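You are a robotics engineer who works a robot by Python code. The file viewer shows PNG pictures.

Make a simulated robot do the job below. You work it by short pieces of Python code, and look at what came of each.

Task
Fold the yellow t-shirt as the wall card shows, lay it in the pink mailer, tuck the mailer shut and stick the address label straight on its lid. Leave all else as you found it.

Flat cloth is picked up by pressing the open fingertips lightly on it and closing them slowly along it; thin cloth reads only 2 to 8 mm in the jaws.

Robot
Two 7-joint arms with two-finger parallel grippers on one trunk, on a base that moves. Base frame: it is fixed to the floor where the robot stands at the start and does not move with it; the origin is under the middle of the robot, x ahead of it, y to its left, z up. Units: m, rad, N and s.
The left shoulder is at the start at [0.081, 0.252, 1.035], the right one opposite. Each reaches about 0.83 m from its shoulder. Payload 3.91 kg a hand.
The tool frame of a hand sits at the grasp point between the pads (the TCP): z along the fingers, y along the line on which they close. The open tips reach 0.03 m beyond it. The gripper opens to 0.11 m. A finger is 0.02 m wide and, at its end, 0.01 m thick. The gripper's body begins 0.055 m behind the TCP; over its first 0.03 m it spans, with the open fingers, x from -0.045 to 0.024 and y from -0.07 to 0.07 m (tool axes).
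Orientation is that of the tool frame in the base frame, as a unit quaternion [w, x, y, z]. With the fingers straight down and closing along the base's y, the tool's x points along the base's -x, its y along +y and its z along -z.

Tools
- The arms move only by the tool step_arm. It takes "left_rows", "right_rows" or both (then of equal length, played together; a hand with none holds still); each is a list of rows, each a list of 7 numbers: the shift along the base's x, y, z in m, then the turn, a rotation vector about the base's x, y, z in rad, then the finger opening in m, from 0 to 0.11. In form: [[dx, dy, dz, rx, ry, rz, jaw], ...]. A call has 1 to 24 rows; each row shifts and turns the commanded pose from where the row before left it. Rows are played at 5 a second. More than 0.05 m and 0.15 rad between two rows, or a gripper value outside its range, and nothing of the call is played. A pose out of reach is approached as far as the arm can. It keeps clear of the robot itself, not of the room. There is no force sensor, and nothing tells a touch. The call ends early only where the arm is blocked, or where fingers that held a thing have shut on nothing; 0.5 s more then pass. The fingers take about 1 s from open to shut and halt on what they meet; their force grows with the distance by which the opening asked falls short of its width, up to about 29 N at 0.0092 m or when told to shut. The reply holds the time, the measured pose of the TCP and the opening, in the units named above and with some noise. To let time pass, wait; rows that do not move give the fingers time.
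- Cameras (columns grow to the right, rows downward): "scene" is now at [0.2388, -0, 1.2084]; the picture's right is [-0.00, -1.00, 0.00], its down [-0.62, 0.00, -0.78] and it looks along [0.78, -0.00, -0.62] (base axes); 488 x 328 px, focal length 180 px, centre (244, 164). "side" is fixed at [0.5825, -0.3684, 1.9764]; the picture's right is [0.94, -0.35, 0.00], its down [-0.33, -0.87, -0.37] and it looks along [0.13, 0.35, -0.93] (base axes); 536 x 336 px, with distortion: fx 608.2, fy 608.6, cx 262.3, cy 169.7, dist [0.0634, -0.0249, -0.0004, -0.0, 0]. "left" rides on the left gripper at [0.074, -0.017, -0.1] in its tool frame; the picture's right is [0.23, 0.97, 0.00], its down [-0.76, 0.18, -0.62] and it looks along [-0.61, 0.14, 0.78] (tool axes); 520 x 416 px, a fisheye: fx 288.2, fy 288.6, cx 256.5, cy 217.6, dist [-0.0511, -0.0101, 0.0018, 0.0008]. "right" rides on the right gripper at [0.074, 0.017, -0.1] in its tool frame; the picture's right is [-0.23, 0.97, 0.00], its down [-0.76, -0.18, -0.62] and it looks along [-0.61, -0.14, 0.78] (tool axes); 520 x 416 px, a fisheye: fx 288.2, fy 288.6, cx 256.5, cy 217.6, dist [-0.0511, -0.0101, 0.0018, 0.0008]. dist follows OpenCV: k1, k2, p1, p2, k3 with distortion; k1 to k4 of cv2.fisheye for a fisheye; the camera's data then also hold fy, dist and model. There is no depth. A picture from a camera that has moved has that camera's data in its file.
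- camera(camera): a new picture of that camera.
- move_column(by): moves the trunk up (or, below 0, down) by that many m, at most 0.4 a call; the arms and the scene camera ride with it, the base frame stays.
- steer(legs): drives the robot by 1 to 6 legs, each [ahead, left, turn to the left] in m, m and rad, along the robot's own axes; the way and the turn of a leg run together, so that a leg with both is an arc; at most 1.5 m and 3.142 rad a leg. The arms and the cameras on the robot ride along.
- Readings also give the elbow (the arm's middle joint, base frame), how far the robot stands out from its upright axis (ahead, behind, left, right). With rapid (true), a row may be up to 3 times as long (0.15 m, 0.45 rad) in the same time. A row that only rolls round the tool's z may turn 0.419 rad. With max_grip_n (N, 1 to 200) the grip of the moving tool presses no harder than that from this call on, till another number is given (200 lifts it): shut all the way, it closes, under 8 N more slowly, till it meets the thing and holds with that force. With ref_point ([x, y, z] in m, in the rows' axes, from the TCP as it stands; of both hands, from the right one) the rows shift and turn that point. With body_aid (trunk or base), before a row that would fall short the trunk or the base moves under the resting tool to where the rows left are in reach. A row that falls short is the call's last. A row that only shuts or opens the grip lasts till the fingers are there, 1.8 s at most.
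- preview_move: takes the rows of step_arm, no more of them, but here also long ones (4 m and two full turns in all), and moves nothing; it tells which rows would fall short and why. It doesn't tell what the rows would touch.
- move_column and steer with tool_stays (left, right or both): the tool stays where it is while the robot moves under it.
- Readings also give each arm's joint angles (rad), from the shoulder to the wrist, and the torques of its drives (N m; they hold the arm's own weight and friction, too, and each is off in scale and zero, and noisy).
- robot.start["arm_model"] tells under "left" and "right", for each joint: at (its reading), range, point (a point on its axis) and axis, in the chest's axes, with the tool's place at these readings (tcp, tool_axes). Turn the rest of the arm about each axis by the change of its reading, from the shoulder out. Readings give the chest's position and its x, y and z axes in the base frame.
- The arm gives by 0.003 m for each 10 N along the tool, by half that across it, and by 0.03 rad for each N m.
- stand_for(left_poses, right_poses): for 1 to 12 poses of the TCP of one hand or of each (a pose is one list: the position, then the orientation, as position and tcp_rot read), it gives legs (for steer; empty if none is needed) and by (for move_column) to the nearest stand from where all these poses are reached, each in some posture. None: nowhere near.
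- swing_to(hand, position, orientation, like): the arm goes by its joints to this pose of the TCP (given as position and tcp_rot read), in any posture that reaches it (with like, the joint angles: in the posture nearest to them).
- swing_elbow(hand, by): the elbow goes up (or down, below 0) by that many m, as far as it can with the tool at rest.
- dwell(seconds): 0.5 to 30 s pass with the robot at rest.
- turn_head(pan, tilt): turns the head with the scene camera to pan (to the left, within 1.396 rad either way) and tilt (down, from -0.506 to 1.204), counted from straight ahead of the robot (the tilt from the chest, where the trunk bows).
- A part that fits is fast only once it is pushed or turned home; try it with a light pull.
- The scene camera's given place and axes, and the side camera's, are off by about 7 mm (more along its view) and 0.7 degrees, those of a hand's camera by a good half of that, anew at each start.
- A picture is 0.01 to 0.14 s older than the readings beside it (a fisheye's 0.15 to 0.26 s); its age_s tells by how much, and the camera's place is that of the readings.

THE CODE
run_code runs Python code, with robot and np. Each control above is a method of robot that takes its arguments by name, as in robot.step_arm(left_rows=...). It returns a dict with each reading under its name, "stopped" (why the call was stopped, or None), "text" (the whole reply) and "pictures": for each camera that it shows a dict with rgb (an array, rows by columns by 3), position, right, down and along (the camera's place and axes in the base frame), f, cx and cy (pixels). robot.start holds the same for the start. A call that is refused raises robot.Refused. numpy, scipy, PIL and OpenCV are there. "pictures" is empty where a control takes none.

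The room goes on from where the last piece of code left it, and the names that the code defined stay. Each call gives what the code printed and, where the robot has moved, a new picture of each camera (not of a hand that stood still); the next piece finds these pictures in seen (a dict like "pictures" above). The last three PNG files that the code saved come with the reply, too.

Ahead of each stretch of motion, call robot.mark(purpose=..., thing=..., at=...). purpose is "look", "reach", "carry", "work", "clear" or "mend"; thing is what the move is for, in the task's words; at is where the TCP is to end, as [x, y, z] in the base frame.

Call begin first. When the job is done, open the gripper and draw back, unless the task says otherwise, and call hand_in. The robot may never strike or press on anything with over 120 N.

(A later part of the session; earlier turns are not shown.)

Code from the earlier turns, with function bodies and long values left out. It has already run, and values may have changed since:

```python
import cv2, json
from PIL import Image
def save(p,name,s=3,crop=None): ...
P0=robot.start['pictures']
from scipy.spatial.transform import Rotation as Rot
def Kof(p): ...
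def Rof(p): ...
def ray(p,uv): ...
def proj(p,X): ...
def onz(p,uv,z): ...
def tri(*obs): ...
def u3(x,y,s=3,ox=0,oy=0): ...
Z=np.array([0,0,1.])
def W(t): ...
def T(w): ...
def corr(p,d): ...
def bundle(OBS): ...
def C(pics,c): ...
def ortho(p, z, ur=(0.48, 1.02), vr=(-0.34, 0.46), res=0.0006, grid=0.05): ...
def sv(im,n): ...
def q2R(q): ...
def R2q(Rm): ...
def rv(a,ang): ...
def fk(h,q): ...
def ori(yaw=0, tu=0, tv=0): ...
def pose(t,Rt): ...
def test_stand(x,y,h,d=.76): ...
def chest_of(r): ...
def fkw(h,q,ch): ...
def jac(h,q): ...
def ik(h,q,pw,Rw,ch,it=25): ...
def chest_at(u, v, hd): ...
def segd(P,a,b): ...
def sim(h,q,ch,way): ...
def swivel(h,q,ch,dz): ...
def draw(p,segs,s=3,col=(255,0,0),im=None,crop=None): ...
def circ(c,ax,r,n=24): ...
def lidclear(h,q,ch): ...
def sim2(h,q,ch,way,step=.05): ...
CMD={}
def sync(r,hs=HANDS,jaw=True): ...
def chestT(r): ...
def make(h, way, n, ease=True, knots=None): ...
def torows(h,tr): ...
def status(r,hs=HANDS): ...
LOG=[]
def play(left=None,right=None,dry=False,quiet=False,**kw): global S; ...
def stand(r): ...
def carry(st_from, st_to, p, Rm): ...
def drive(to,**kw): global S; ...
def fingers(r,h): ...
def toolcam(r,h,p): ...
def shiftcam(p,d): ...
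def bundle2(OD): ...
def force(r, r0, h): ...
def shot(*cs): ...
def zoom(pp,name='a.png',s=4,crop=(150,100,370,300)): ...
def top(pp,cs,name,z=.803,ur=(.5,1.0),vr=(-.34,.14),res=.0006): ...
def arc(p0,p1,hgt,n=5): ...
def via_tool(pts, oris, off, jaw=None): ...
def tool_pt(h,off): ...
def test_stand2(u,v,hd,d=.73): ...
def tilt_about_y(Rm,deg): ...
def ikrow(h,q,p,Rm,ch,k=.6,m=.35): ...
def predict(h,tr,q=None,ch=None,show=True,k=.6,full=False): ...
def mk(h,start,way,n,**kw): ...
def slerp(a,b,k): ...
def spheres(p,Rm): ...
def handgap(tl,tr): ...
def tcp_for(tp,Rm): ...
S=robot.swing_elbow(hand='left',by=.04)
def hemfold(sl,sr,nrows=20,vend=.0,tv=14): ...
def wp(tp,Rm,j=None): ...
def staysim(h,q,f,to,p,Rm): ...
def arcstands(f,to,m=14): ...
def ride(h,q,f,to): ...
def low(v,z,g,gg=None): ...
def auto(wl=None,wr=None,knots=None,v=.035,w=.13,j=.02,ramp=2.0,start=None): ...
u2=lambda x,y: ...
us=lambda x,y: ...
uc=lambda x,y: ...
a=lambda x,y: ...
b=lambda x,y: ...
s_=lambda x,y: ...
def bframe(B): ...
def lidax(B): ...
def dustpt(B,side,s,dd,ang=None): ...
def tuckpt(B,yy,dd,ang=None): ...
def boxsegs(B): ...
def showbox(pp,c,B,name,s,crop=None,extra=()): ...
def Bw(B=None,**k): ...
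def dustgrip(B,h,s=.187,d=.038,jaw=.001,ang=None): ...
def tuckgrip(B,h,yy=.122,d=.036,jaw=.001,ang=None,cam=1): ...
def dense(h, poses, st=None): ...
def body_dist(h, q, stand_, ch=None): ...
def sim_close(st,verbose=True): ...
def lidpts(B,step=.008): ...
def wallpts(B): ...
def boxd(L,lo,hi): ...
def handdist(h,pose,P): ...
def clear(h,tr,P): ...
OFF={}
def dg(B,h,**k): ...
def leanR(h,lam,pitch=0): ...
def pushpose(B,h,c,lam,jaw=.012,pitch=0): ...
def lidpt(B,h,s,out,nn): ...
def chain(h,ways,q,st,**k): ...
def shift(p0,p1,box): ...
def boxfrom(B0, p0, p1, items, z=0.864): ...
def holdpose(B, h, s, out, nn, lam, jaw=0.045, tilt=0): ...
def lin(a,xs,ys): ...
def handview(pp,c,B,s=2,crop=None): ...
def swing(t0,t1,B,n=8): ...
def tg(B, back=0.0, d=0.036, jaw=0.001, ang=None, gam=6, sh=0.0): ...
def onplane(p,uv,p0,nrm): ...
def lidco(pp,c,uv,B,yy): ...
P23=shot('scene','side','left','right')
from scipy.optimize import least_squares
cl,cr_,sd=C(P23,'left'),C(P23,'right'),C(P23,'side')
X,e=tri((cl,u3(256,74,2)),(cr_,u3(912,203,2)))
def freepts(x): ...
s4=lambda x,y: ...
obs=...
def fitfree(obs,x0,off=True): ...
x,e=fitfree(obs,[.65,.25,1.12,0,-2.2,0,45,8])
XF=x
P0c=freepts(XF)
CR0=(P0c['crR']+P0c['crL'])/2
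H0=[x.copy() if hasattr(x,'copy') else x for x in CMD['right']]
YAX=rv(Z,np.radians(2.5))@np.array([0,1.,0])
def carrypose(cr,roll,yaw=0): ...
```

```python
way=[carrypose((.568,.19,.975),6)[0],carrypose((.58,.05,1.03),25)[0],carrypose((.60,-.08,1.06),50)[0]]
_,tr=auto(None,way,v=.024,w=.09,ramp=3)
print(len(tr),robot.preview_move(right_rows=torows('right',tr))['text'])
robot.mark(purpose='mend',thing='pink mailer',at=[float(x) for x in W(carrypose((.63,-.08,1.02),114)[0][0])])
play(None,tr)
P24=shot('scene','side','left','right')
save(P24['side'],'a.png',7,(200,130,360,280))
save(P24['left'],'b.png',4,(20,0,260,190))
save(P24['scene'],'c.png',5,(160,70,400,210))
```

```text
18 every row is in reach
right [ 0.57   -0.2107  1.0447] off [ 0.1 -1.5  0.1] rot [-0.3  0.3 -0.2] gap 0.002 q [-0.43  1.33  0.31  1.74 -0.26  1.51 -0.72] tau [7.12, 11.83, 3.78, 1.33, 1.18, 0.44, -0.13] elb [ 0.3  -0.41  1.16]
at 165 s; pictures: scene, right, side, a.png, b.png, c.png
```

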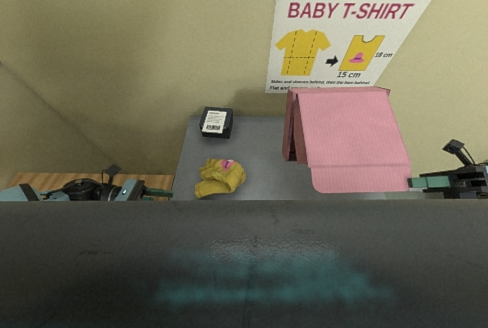

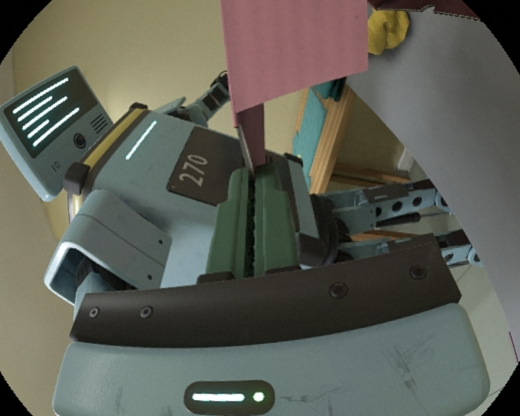

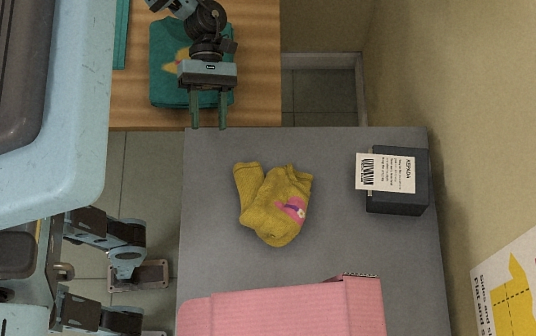

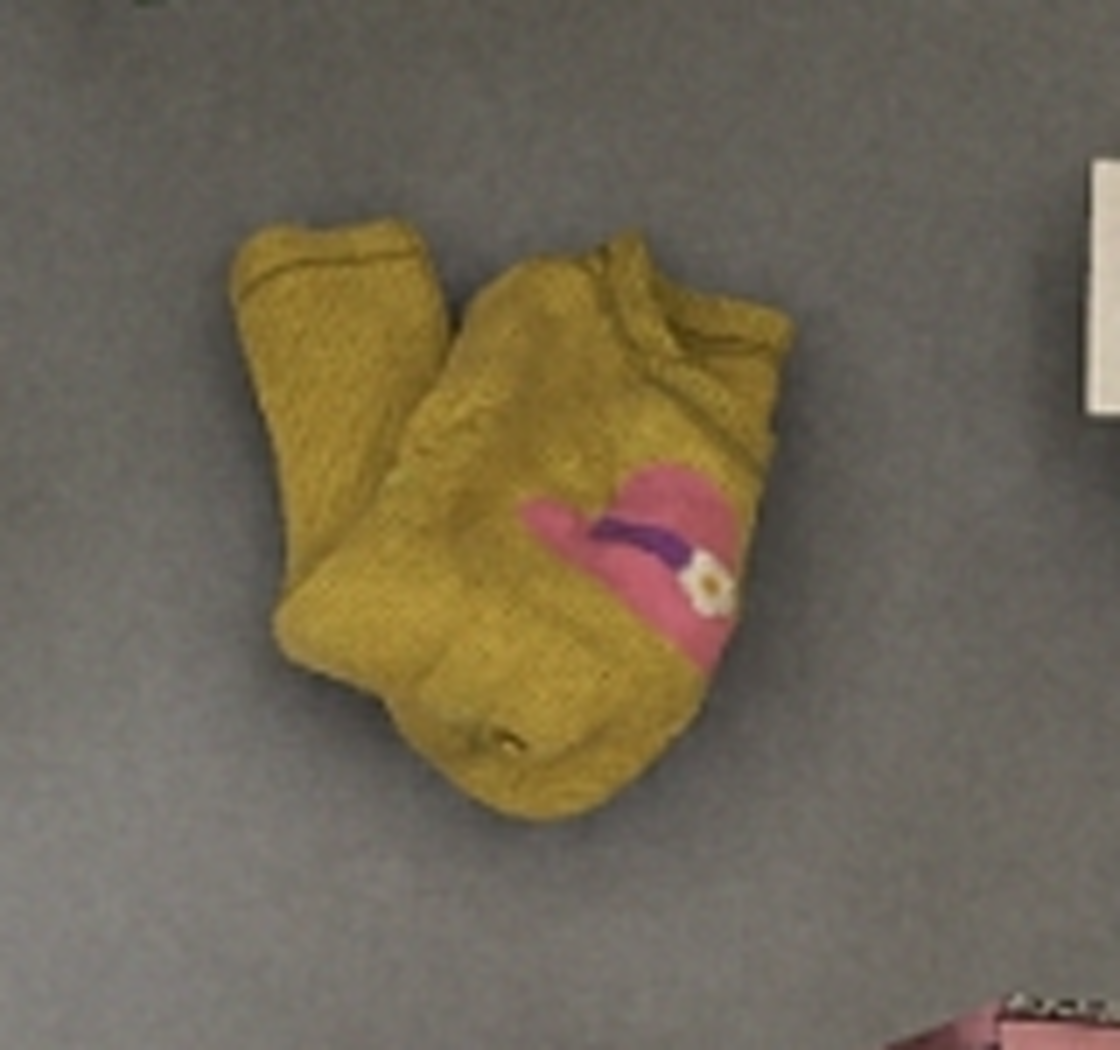

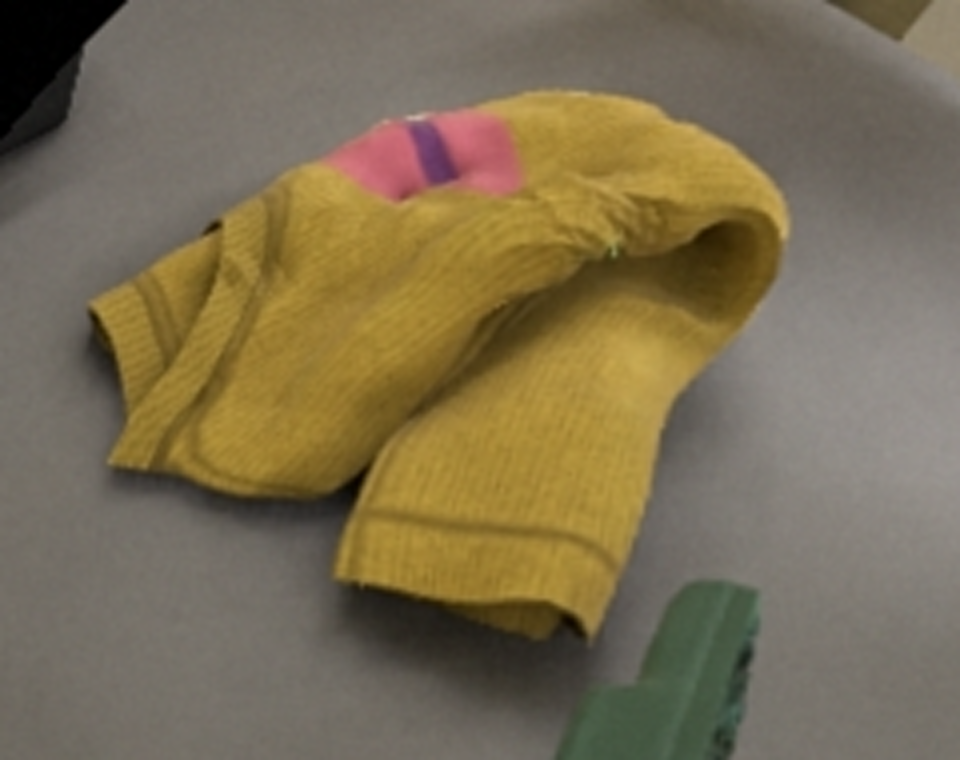

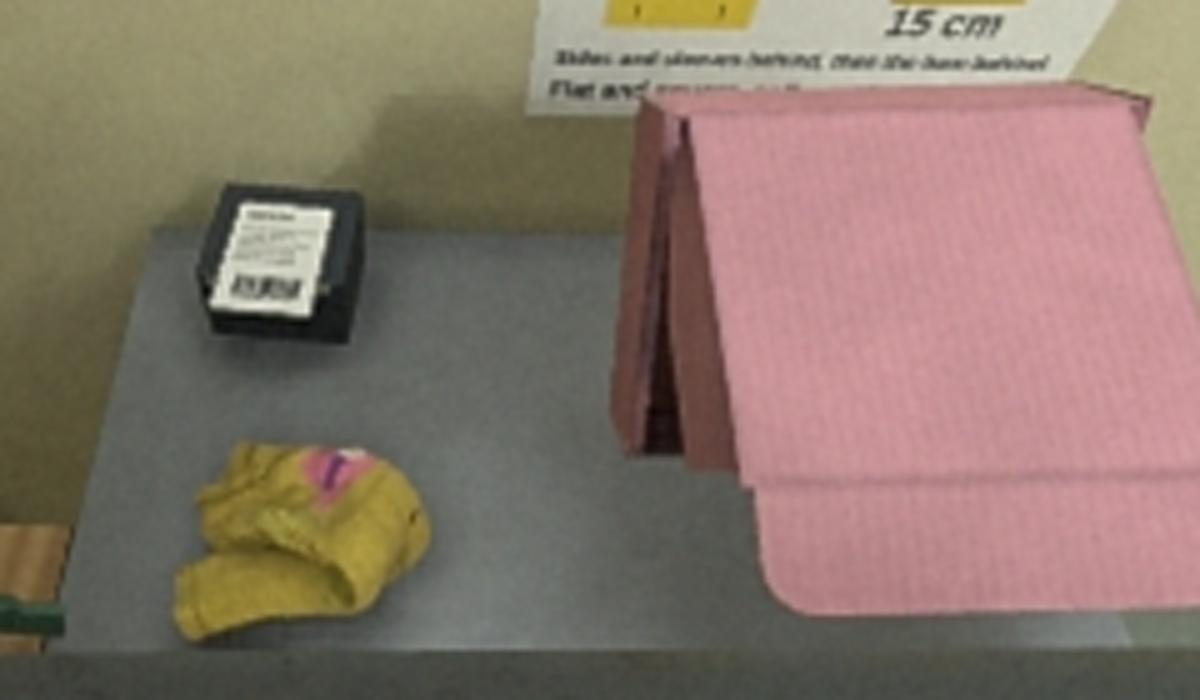

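```python
names=[k for k in globals() if k[0]=='P' and k[1:].isdigit() and isinstance(globals()[k],dict)]
names.sort(key=lambda k:int(k[1:])); print([(k,list(globals()[k].keys())) for k in names])
ims=[]
for k in names[:12]:
    P=globals()[k]
    if 'side' in P:
        im=P['side']['rgb'][90:336,150:470].copy(); cv2.putText(im,k,(4,20),0,.7,(255,255,255),2); ims.append(im)
while len(ims)%4: ims.append(ims[0]*0)
save(np.vstack([np.hstack(ims[i:i+4]) for i in range(0,len(ims),4)]),'a.png',1.2)
im=ortho(C(P0,'scene'),.803,(.48,1.04),(-.36,.46),.0007); sv(im,'b.png') if not isinstance(im,Image.Image) else im.save('b.png')
print(len(LOG))
for r in LOG: print(r['time_s'],np.round(stand(r),2),'L',T(r['left_position']).round(3),round(r['left_finger_gap'],4),'R',T(r['right_position']).round(3),round(r['right_finger_gap'],4))
```

```text
[('P0', ['scene', 'right', 'left', 'side']), ('P1', ['scene']), ('P2', ['scene', 'side']), ('P3', ['scene', 'right', 'left', 'side']), ('P4', ['left', 'right', 'side', 'scene']), ('P5', ['left', 'right', 'scene']), ('P6', ['left', 'right', 'scene', 'side']), ('P7', ['left', 'right', 'side', 'scene']), ('P8', ['right', 'left']), ('P9', ['left', 'right', 'side', 'scene']), ('P10', ['right', 'scene', 'side']), ('P11', ['right', 'scene', 'side']), ('P12', ['scene', 'side', 'left', 'right']), ('P13', ['scene', 'side', 'left', 'right']), ('P14', ['scene', 'side', 'left', 'right']), ('P15', ['scene', 'side', 'left', 'right']), ('P16', ['scene', 'side', 'left', 'right']), ('P17', ['scene', 'side', 'left', 'right']), ('P18', ['scene', 'side', 'left', 'right']), ('P19', ['scene', 'side', 'left', 'right']), ('P20', ['scene', 'side', 'left', 'right']), ('P21', ['scene', 'side', 'left', 'right']), ('P22', ['scene', 'side', 'left', 'right']), ('P23', ['scene',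 'side', 'left', 'right']), ('P24', ['scene', 'side', 'left', 'right'])]
44
7.3 [-0.   -0.   20.59] L [0.254 0.077 0.951] 0.042 R [ 0.403 -0.076  0.95 ] 0.0384
13.6 [  0.28   0.01 -10.35] L [ 0.559 -0.053  0.837] 0.042 R [ 0.612 -0.268  0.837] 0.0354
14.4 [  0.28   0.01 -10.35] L [ 0.558 -0.052  0.832] 0.0421 R [ 0.612 -0.268  0.831] 0.0356
16.1 [  0.28   0.01 -10.35] L [ 0.559 -0.053  0.832] 0.0035 R [ 0.612 -0.257  0.831] 0.0029
19.6 [  0.28   0.01 -10.35] L [ 0.722 -0.054  0.852] 0.0035 R [ 0.708 -0.258  0.846] 0.0029
22.5 [  0.28   0.01 -10.35] L [ 0.556 -0.052  0.834] 0.0035 R [ 0.611 -0.257  0.833] 0.0029
23.9 [  0.28   0.01 -10.35] L [ 0.556 -0.052  0.833] 0.0456 R [ 0.61  -0.268  0.832] 0.0398
28.0 [  0.28   0.01 -10.35] L [ 0.558 -0.049  0.846] 0.0336 R [ 0.623 -0.278  0.846] 0.0279
30.1 [  0.28   0.01 -10.35] L [ 0.556 -0.051  0.833] 0.0336 R [ 0.624 -0.275  0.831] 0.0279
31.9 [  0.28   0.01 -10.35] L [ 0.567 -0.044  0.833] 0.0071 R [ 0.637 -0.276  0.831] 0.0052
35.2 [  0.28   0.01 -10.35] L [ 0.716 -0.046  0.852] 0.0034 R [ 0.704 -0.275  0.843] 0.0049
37.8 [  0.28   0.01 -10.35] L [ 0.756 -0.072  0.85 ] 0.0454 R [ 0.727 -0.275  0.846] 0.0448
39.4 [  0.28   0.01 -10.35] L [ 0.784 -0.091  0.85 ] 0.0454 R [ 0.723 -0.275  0.864] 0.0448
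41.4 [  0.28   0.01 -10.35] L [ 0.771 -0.055  0.945] 0.0333 R [ 0.761 -0.254  0.945] 0.0277
45.4 [  0.41   0.   -26.05] L [ 0.906 -0.05   0.846] 0.0302 R [ 0.847 -0.275  0.847] 0.0277
46.4 [  0.41   0.   -26.05] L [ 0.906 -0.05   0.833] 0.0304 R [ 0.848 -0.276  0.831] 0.0277
48.6 [  0.41   0.   -26.05] L [ 0.895 -0.044  0.832] 0.0036 R [ 0.836 -0.276  0.83 ] 0.0046
52.3 [  0.41   0.   -26.05] L [ 0.695 -0.056  0.853] 0.0035 R [ 0.775 -0.277  0.846] 0.0043
55.0 [  0.41   0.   -26.05] L [ 0.676 -0.099  0.901] 0.0295 R [ 0.747 -0.28   0.88 ] 0.036
58.7 [  0.41   0.   -26.05] L [ 0.795 -0.278  0.858] 0.0326 R [ 0.679 -0.28   0.858] 0.033
61.2 [  0.41   0.   -26.05] L [ 0.795 -0.275  0.835] 0.0365 R [ 0.679 -0.276  0.834] 0.037
63.1 [  0.41   0.   -26.05] L [ 0.794 -0.262  0.834] 0.0081 R [ 0.679 -0.262  0.834] 0.0062
70.1 [  0.41   0.   -26.05] L [ 0.783 -0.005  0.876] 0.008 R [ 0.666 -0.009  0.875] 0.0039
73.9 [  0.41   0.   -26.05] L [0.783 0.009 0.903] 0.0267 R [0.667 0.009 0.9  ] 0.0262
79.2 [  0.41   0.   -26.05] L [ 0.724 -0.025  1.09 ] 0.0298 R [ 0.728 -0.157  0.881] 0.0542
86.0 [0.27 0.17 2.09] L [0.601 0.52  1.1  ] 0.0298 R [ 0.729 -0.12   0.848] 0.0542
88.1 [0.27 0.17 2.09] L [0.6   0.519 1.1  ] 0.0298 R [ 0.729 -0.117  0.831] 0.0083
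94.7 [0.27 0.17 2.09] L [0.601 0.519 1.1  ] 0.0298 R [ 0.661 -0.021  1.094] 0.0055
105.4 [0.27 0.17 2.09] L [0.601 0.519 1.1  ] 0.0298 R [0.652 0.265 1.063] 0.005
109.4 [0.27 0.17 2.09] L [0.601 0.519 1.1  ] 0.0298 R [0.653 0.312 0.997] 0.005
112.8 [0.27 0.17 2.09] L [0.6   0.519 1.1  ] 0.0298 R [0.653 0.179 0.87 ] 0.005
116.4 [0.27 0.17 2.09] L [0.601 0.519 1.1  ] 0.0298 R [0.654 0.174 0.928] 0.027
121.0 [0.27 0.17 2.09] L [0.601 0.519 1.1  ] 0.0298 R [0.652 0.187 0.843] 0.0878
135.4 [0.27 0.17 2.09] L [0.753 0.399 1.097] 0.0298 R [0.757 0.101 1.097] 0.0298
137.7 [0.27 0.17 2.09] L [0.751 0.399 1.051] 0.0022 R [0.759 0.096 1.051] 0.002
141.5 [0.27 0.17 2.09] L [0.714 0.359 1.051] 0.0021 R [0.721 0.136 1.051] 0.002
142.5 [0.27 0.17 2.09] L [0.714 0.36  1.051] 0.0452 R [0.721 0.134 1.051] 0.0449
146.5 [0.27 0.17 2.09] L [0.707 0.387 1.044] 0.0447 R [0.718 0.104 1.045] 0.0448
149.1 [0.27 0.17 2.09] L [0.602 0.382 0.982] 0.0449 R [0.613 0.102 0.978] 0.0445
151.4 [0.27 0.17 2.09] L [0.564 0.381 0.905] 0.0449 R [0.576 0.101 0.898] 0.0447
155.1 [0.27 0.17 2.09] L [0.563 0.409 0.905] 0.0449 R [0.542 0.074 0.954] 0.0295
157.4 [0.27 0.17 2.09] L [0.563 0.409 0.905] 0.0449 R [0.536 0.112 0.957] 0.002
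161.0 [0.27 0.17 2.09] L [0.563 0.409 0.905] 0.0449 R [0.56  0.112 0.904] 0.002
165.5 [0.27 0.17 2.09] L [0.563 0.409 0.905] 0.0449 R [ 0.57  -0.211  1.045] 0.002
at 165 s; pictures: a.png, b.png
```

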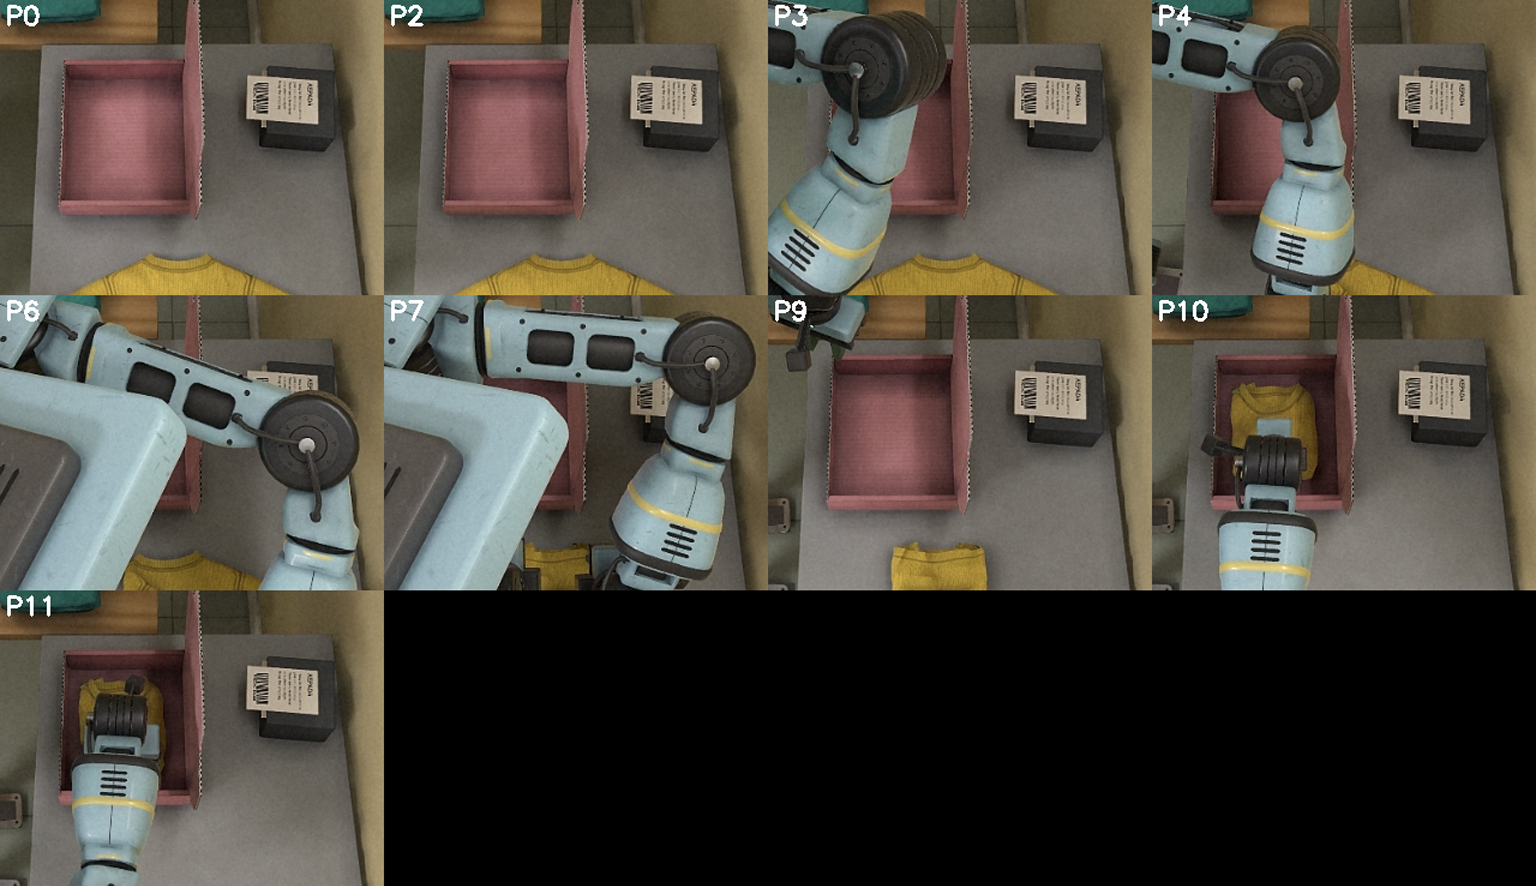

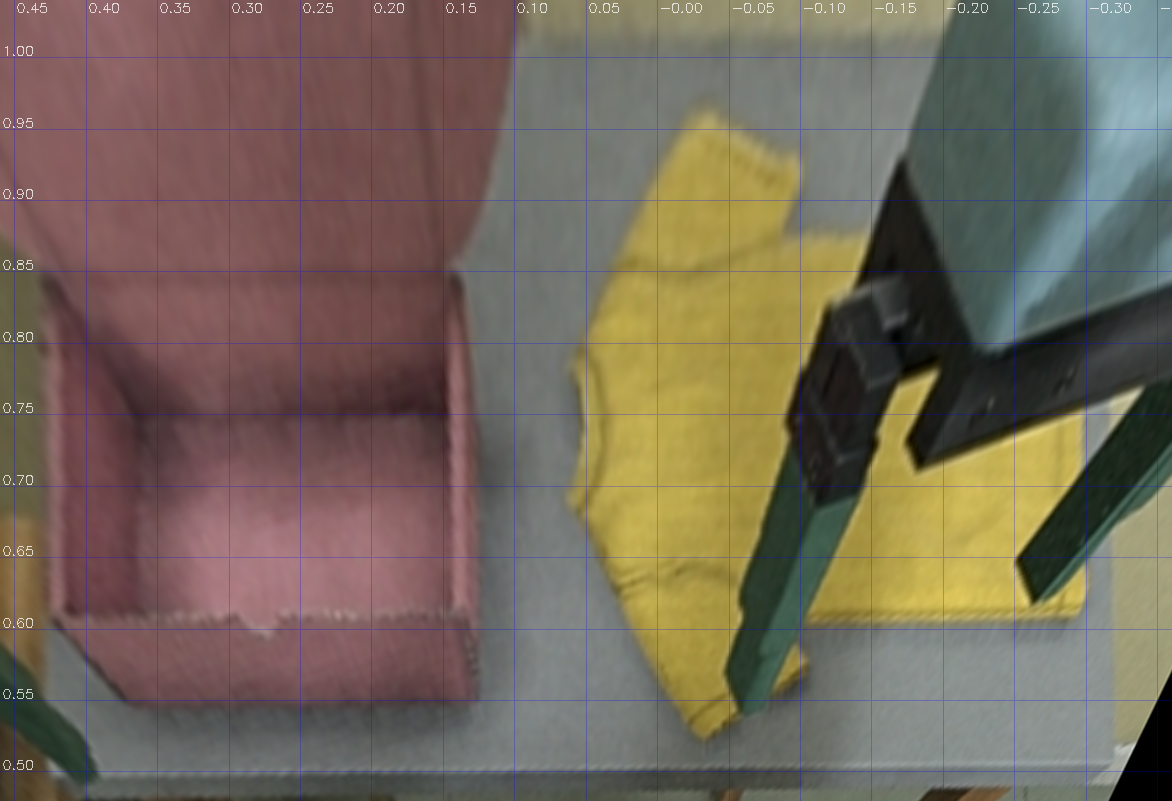

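```python
def freesegs(x):
    B=Bw(u=0,v=0,z=0,yaw=0,th=x[6],ft=x[7],fl=86,fr=86); Rb=Rot.from_rotvec(x[3:6]).as_matrix(); sg=[[W(np.array(x[:3])+Rb@T(p)) for p in s] for s in boxsegs(B)]
    P=freepts(x); sg+=[[W(P[k]) for k in ks] for ks in(('BLt','BLb','FLb','FLt'),('BRt','BRb','FRb','FRt'),('FLb','FRb'),('BLb','BRb'))]
    return sg
def moved(x,cr,roll,yaw=0):
    Rm=rv(Z,np.radians(yaw))@rv(YAX,np.radians(roll)); return np.r_[np.array(cr)+Rm@(x[:3]-CR0),Rot.from_matrix(Rm@Rot.from_rotvec(x[3:6]).as_matrix()).as_rotvec(),x[6:]]
x1=moved(XF,(.60,-.08,1.06),50)
Image.fromarray(draw(C(P24,'scene'),freesegs(x1),6,col=(0,255,255),crop=(260,70,440,210))).save('a.png')
save(P24['right'],'b.png',3,(180,0,520,200))
ims=[]
for k,c in(('P5','scene'),('P6','scene'),('P6','left'),('P6','right'),('P7','left'),('P7','right'),('P8','right'),('P9','right')):
    im=cv2.resize(globals()[k][c]['rgb'],(400,320)).copy(); cv2.putText(im,k+c,(4,20),0,.7,(255,255,255),2); ims.append(im)
save(np.vstack([np.hstack(ims[:4]),np.hstack(ims[4:])]),'c.png',1)
```

```text
at 165 s; pictures: a.png, b.png, c.png
```

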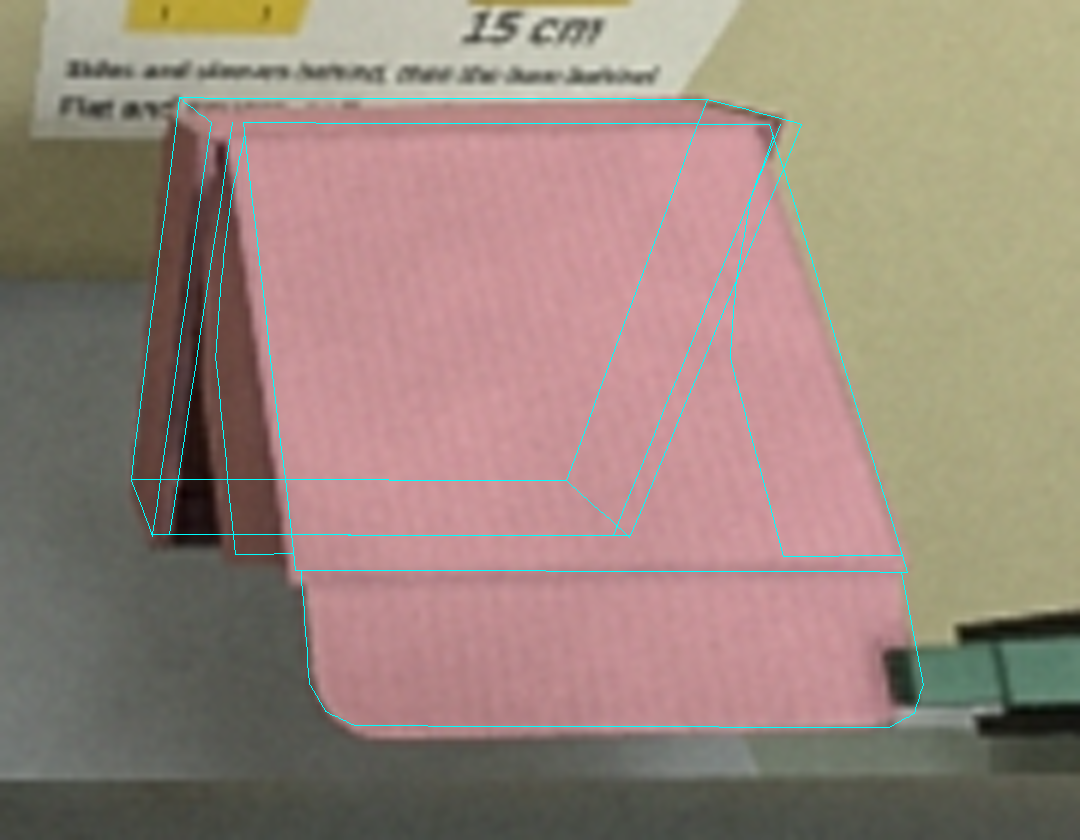

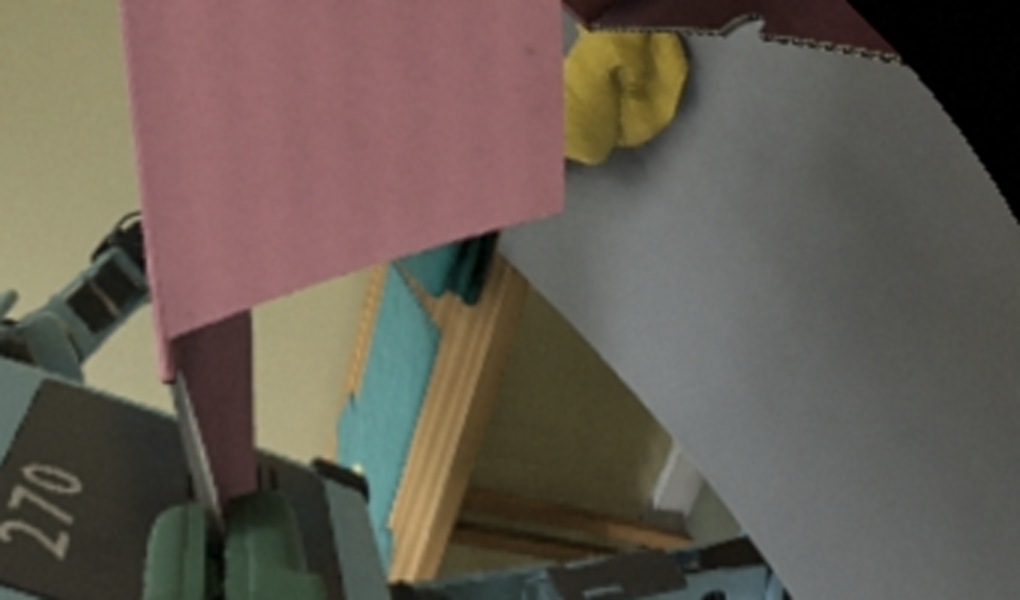

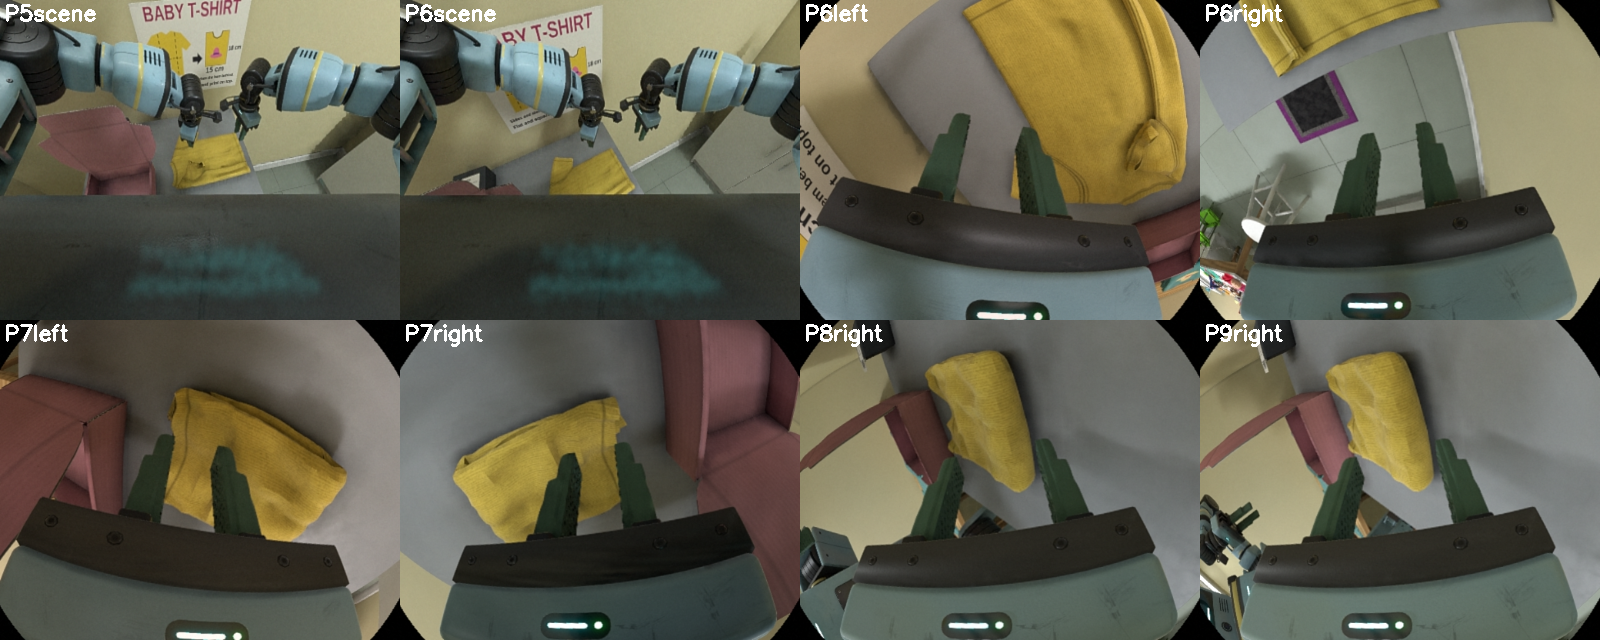

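```python
way=[carrypose((.655,-.10,1.075),75,-22)[0],carrypose((.745,-.135,1.075),98,-52)[0],carrypose((.825,-.16,1.06),110,-78)[0],carrypose((.855,-.17,1.04),114,-90)[0]]
_,tr=auto(None,way,v=.024,w=.10,ramp=3)
pts=[]
for p,Rm,j in tr:
    Rr=Rm@H0[1].T; pts.append([p+Rr@(v-H0[0]) for v in P0c.values()])
pts=np.array(pts); print(len(tr),'max u',pts[...,0].max().round(3),'min z',pts[...,2].min(1).round(3),'max v',pts[...,1].max().round(3))
print({k:v.round(3).tolist() for k,v in carrypose((.855,-.17,1.02),114,-90)[1].items()})
predict('right',tr,k=1)
print(robot.preview_move(right_rows=torows('right',tr[:24]))['text'])
```

```text
23 max u 0.982 min z [0.893 0.889 0.883 0.877 0.871 0.865 0.859 0.856 0.853 0.851 0.85  0.848 0.847 0.844 0.844 0.844 0.843 0.841 0.838 0.834 0.829 0.824 0.82 ] max v 0.046
{'BRt': [0.734, -0.301, 0.868], 'BLt': [0.982, -0.291, 0.865], 'BRb': [0.733, -0.301, 0.804], 'BLb': [0.982, -0.291, 0.801], 'FRb': [0.725, -0.099, 0.804], 'FLb': [0.974, -0.089, 0.8], 'FRt': [0.726, -0.099, 0.868], 'FLt': [0.974, -0.089, 0.864], 'crR': [0.743, -0.174, 1.021], 'crL': [0.967, -0.166, 1.019], 'dR': [0.741, -0.149, 0.968], 'dL': [0.966, -0.14, 0.965], 'tR': [0.764, -0.133, 1.06], 'tL': [0.944, -0.126, 1.058], 'g': [0.743, -0.147, 1.048]}
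right q [-0.02  0.69 -0.    2.37 -0.3  -0.57  0.08] err 0.0000 margin 0.10 lid 0.195 step 0.15 elbow [ 0.27 -0.3   0.98]
every row is in reach
at 165 s; pictures: scene, side
```

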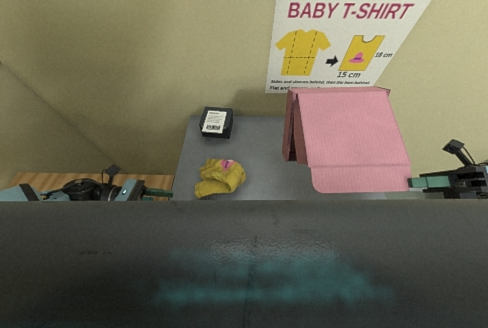

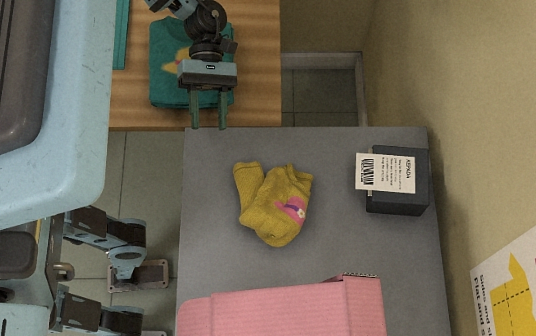

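```python
for yw,cr in((-45,(.85,-.185)),(-55,(.85,-.185)),(-65,(.855,-.18))):
    way=[carrypose((.655,-.10,1.075),75,yw*.25)[0],carrypose((.745,-.14,1.075),98,yw*.58)[0],carrypose((cr[0]-.03,cr[1]+.01,1.062),110,yw*.87)[0],carrypose((*cr,1.045),114,yw)[0]]
    _,tr=auto(None,way,v=.024,w=.10,ramp=3); print(yw,len(tr)); Q=predict('right',tr,k=1); print('  j6',np.round([q[5] for q in Q[::3]],2))
    print('  ',{k:v.round(3).tolist() for k,v in carrypose((*cr,1.02),114,yw)[1].items() if k in('BRb','BLb','FRb','FLb','tR','tL')})
```

```text
-45 17
right q [-0.63  1.6   0.35  1.67  0.53  0.86 -0.02] err 0.0001 margin 0.50 lid 0.353 step 0.13 elbow [ 0.35 -0.42  1.22]
  j6 [1.5  1.43 1.33 1.19 1.03 0.87]
   {'BRb': [0.856, -0.364, 0.804], 'BLb': [1.025, -0.181, 0.801], 'FRb': [0.708, -0.227, 0.804], 'FLb': [0.877, -0.044, 0.8], 'tR': [0.76, -0.223, 1.06], 'tL': [0.882, -0.091, 1.058]}
-55 18
right q [-0.46  1.32  0.36  1.89  0.3   0.5   0.08] err 0.0001 margin 0.43 lid 0.326 step 0.10 elbow [ 0.29 -0.41  1.16]
  j6 [1.5  1.41 1.28 1.11 0.88 0.61]
   {'BRb': [0.825, -0.362, 0.804], 'BLb': [1.023, -0.212, 0.801], 'FRb': [0.703, -0.201, 0.804], 'FLb': [0.901, -0.05, 0.8], 'tR': [0.754, -0.207, 1.06], 'tL': [0.898, -0.098, 1.058]}
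-65 19
right q [-0.33  1.13  0.31  2.08  0.17  0.17  0.09] err 0.0002 margin 0.38 lid 0.289 step 0.12 elbow [ 0.27 -0.39  1.1 ]
  j6 [1.49 1.39 1.24 1.03 0.76 0.41 0.17]
   {'BRb': [0.8, -0.35, 0.804], 'BLb': [1.021, -0.236, 0.801], 'FRb': [0.707, -0.17, 0.804], 'FLb': [0.928, -0.056, 0.8], 'tR': [0.757, -0.185, 1.06], 'tL': [0.917, -0.103, 1.058]}
at 165 s; pictures: none, as the robot has not moved
```

```python
way=[carrypose((.612,-.125,1.07),74)[0],carrypose((.625,-.165,1.066),97)[0],carrypose((.632,-.185,1.045),114)[0]]
_,tr=auto(None,way,v=.02,w=.10,ramp=3); Q=predict('right',tr,k=1)
print(len(tr),robot.preview_move(right_rows=torows('right',tr))['text'])
play(None,tr)
P25=shot('scene','side','left','right')
x1=moved(XF,(.632,-.185,1.045),114)
Image.fromarray(draw(C(P25,'scene'),freesegs(x1),6,col=(0,255,255),crop=(290,70,480,210))).save('a.png')
Image.fromarray(draw(C(P25,'right'),freesegs(np.r_[x1[:3]+OFF['right'],x1[3:]]),2,col=(0,255,255))).save('b.png')
save(P25['left'],'c.png',2)
```

```text
right q [-0.76  1.72  0.32  1.28  0.14  1.85  0.08] err 0.0001 margin 0.15 lid 0.372 step 0.09 elbow [ 0.38 -0.41  1.24]
14 every row is in reach
right [ 0.6087 -0.3138  1.0729] off [0.5 0.1 2.6] rot [ 1.3 -1.3  0. ] gap 0.0021 q [-0.75  1.75  0.26  1.27  0.19  1.88  0.03] tau [6.65, 9.5, 1.01, -2.8, -0.66, -0.71, 0.48] elb [ 0.39 -0.41  1.24]
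at 169 s; pictures: scene, right, side, a.png, b.png, c.png
```

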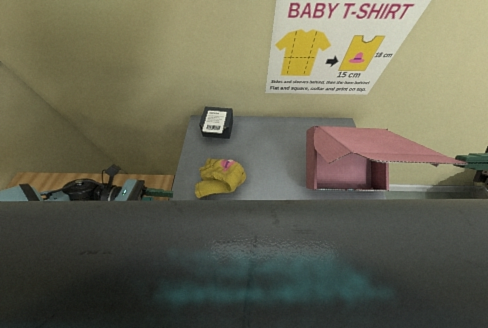

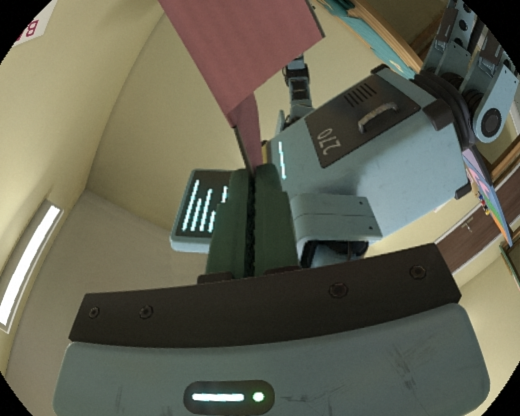

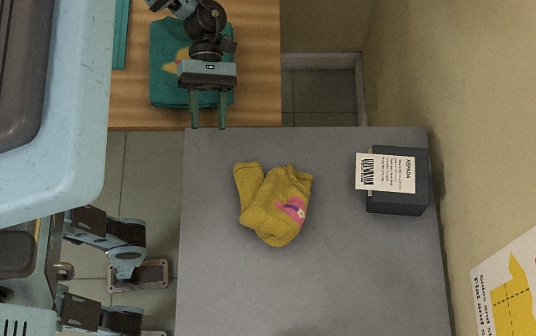

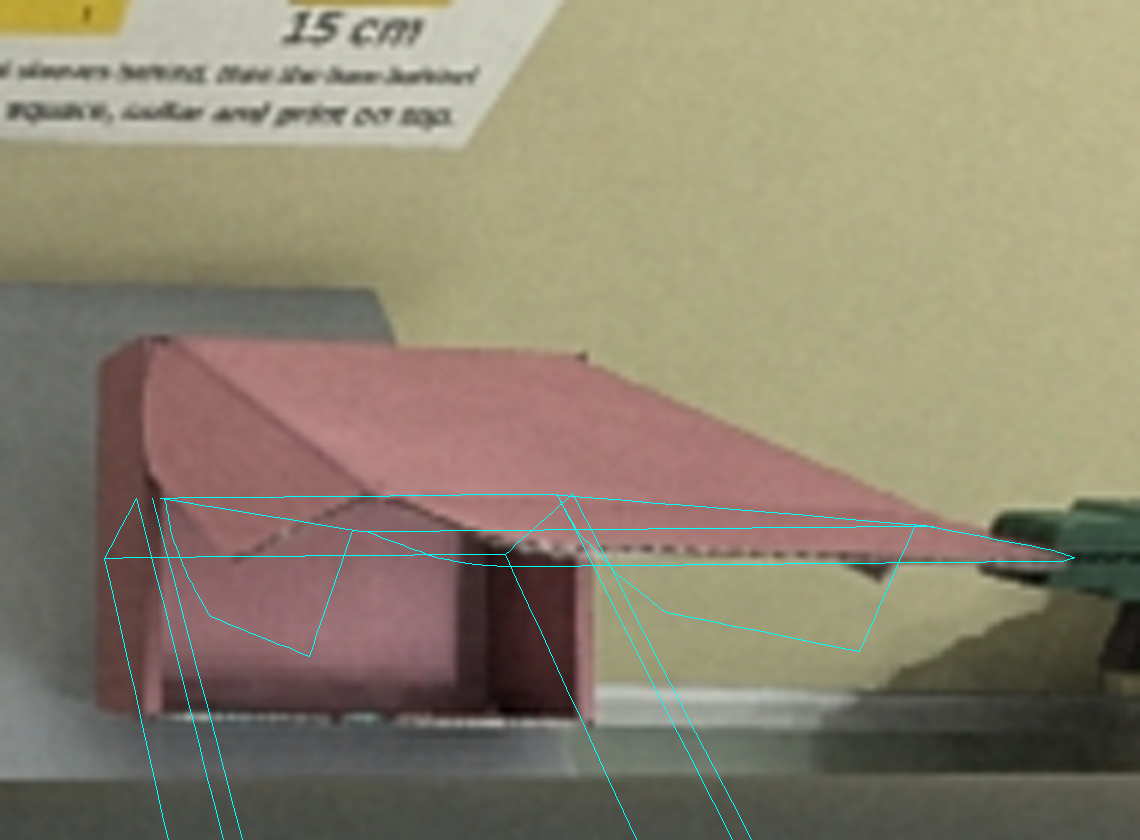

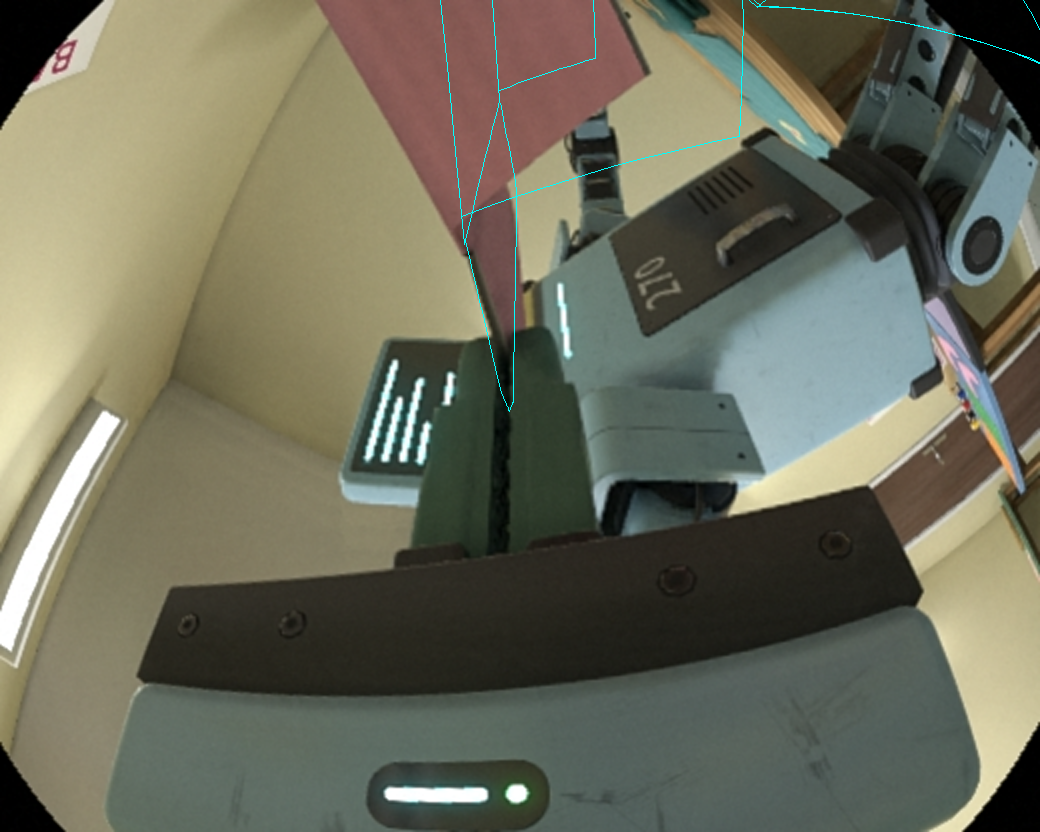

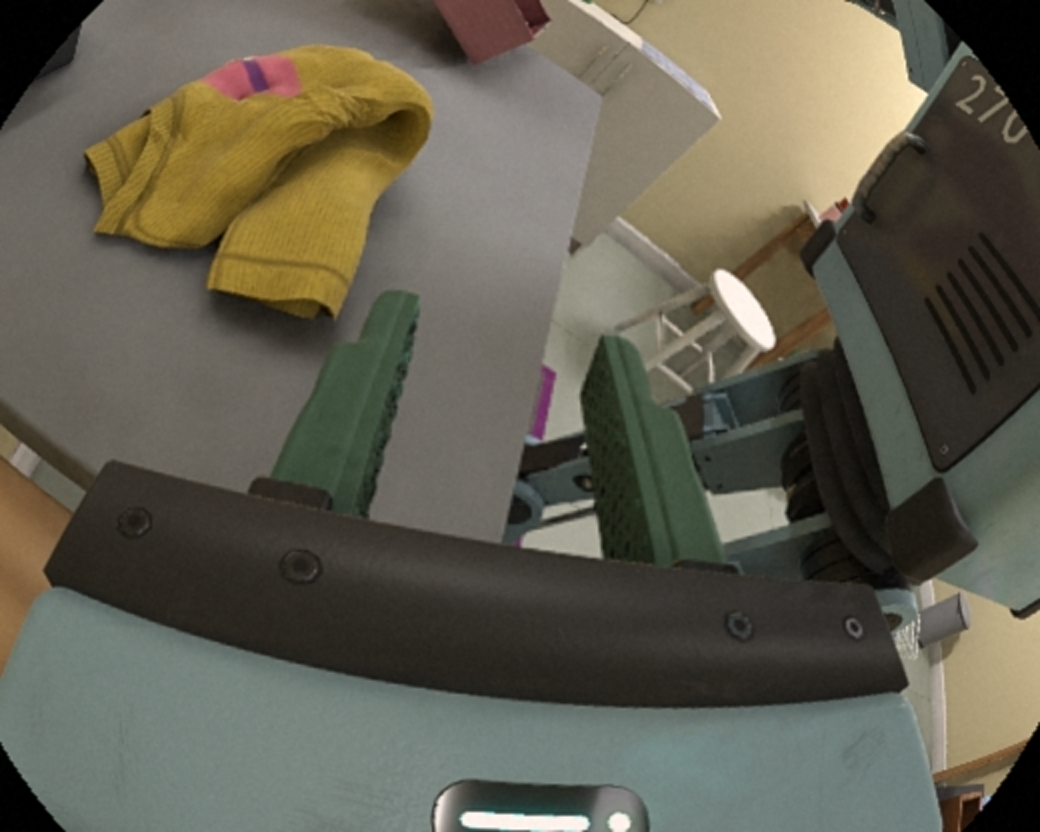

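```python
def freepts(x):
    fl,fr=(x[8],x[9]) if len(x)>8 else (88,88)
    B=Bw(u=0,v=0,z=0,yaw=0,th=x[6],ft=x[7],fl=fl,fr=fr); Rb=Rot.from_rotvec(x[3:6]).as_matrix(); f=lambda p:np.array(x[:3])+Rb@np.array(p,float)
    H=.064; wo=.1245; D=.2025
    return dict(BRt=f((0,-wo,0)),BLt=f((0,wo,0)),BRb=f((0,-wo,-H)),BLb=f((0,wo,-H)),FRb=f((-D,-wo,-H)),FLb=f((-D,wo,-H)),FRt=f((-D,-wo,0)),FLt=f((-D,wo,0)),
      crR=f(tuckpt(B,-.112,0)),crL=f(tuckpt(B,.112,0)),dR=f(dustpt(B,'right',.174,.054)),dL=f(dustpt(B,'left',.174,.054)),kL=f(dustpt(B,'left',.08,.054)),kR=f(dustpt(B,'right',.08,.054)),tR=f(tuckpt(B,-.09,.056)),tL=f(tuckpt(B,.09,.056)),g=f(tuckpt(B,-.111,.038)),hL=f((0,.112,0)),hR=f((0,-.112,0)))
def freesegs(x):
    fl,fr=(x[8],x[9]) if len(x)>8 else (86,86)
    B=Bw(u=0,v=0,z=0,yaw=0,th=x[6],ft=x[7],fl=fl,fr=fr); Rb=Rot.from_rotvec(x[3:6]).as_matrix(); sg=[[W(np.array(x[:3])+Rb@T(p)) for p in s] for s in boxsegs(B)]
    P=freepts(x); sg+=[[W(P[k]) for k in ks] for ks in(('BLt','BLb','FLb','FLt'),('BRt','BRb','FRb','FRt'),('FLb','FRb'),('BLb','BRb'))]
    return sg
def fitfree(obs,x0,g=None,prior=None):
    def res(x):
        P=freepts(x); r=[proj(c,W(P[k]+(OFF['right'] if nm=='right' else 0)))-np.array(uv) for k,(nm,c),uv in obs]
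        if g is not None: r.append((P['g']-g)/.003)
        if prior is not None: r.append(prior(x,P))
        return np.concatenate(r)
    r=least_squares(res,x0,loss='soft_l1'); return r.x,r.fun
cams=lambda P:{c:(c,C(P,c)) for c in P}
K=cams(P25); s6=lambda x,y:u3(x,y,6,290,70)
obs=[('hL',K['scene'],s6(168,341)),('BRt',K['scene'],s6(586,357)),('BLb',K['scene'],s6(100,365)),('FLb',K['scene'],s6(100,707)),('FLt',K['scene'],s6(143,718)),('FRt',K['scene'],s6(595,724)),
     ('crL',K['scene'],s6(378,492)),('dL',K['scene'],s6(232,560)),('dR',K['scene'],s6(880,580)),('kL',K['scene'],s6(147,465)),('FLb',K['left'],u3(470,63,2)),('crR',K['right'],u3(466,256,2)),('dR',K['right'],u3(650,72,2))]
g=tool_pt('right',(0,0,.01))-OFF['right']
x,e=fitfree(obs,[.78,-.19,.97,0,-.7,0,75,-15,60,60],g); X25=x
print(x.round(3),'rot',np.degrees(x[3:6]).round(1)); print(e.round(1)); print({k:v.round(3).tolist() for k,v in freepts(x).items()})
print('force',force(LOG[-1],LOG[-2],'right'))
Image.fromarray(draw(C(P25,'scene'),freesegs(x),6,col=(0,255,255),crop=(290,70,480,210))).save('a.png')
Image.fromarray(draw(C(P25,'left'),freesegs(x),8,col=(0,255,255),crop=(200,0,320,70))).save('b.png')
```

```text
[ 0.805 -0.17   0.963  0.08  -0.5    0.016 56.934 -7.556 49.672 54.37 ] rot [  4.6 -28.6   0.9]
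[ 0.7 -1.1  1.   0.  -0.  -0.4 -0.9 -0.   0.2 -0.3  0.1  1.   0.8  1.6  0.   0.1  0.2  2.1 -0.1 -0.   0.2  0.8 -0.3 -0.4 -0.   0.  -0.3  1.2  0.3]
{'BRt': [0.81, -0.294, 0.954], 'BLt': [0.801, -0.045, 0.972], 'BRb': [0.84, -0.288, 0.898], 'BLb': [0.832, -0.04, 0.916], 'FRb': [0.663, -0.288, 0.801], 'FLb': [0.654, -0.039, 0.819], 'FRt': [0.632, -0.293, 0.857], 'FLt': [0.623, -0.045, 0.875], 'crR': [0.634, -0.294, 1.049], 'crL': [0.626, -0.071, 1.065], 'dR': [0.637, -0.321, 0.997], 'dL': [0.628, -0.033, 1.02], 'kL': [0.71, -0.027, 0.976], 'kR': [0.719, -0.315, 0.952], 'tR': [0.588, -0.276, 1.083], 'tL': [0.582, -0.097, 1.096], 'g': [0.604, -0.296, 1.071], 'hL': [0.801, -0.058, 0.972], 'hR': [0.809, -0.281, 0.955]}
force [-2.8 13.6  6.7]
at 169 s; pictures: a.png, b.png
```

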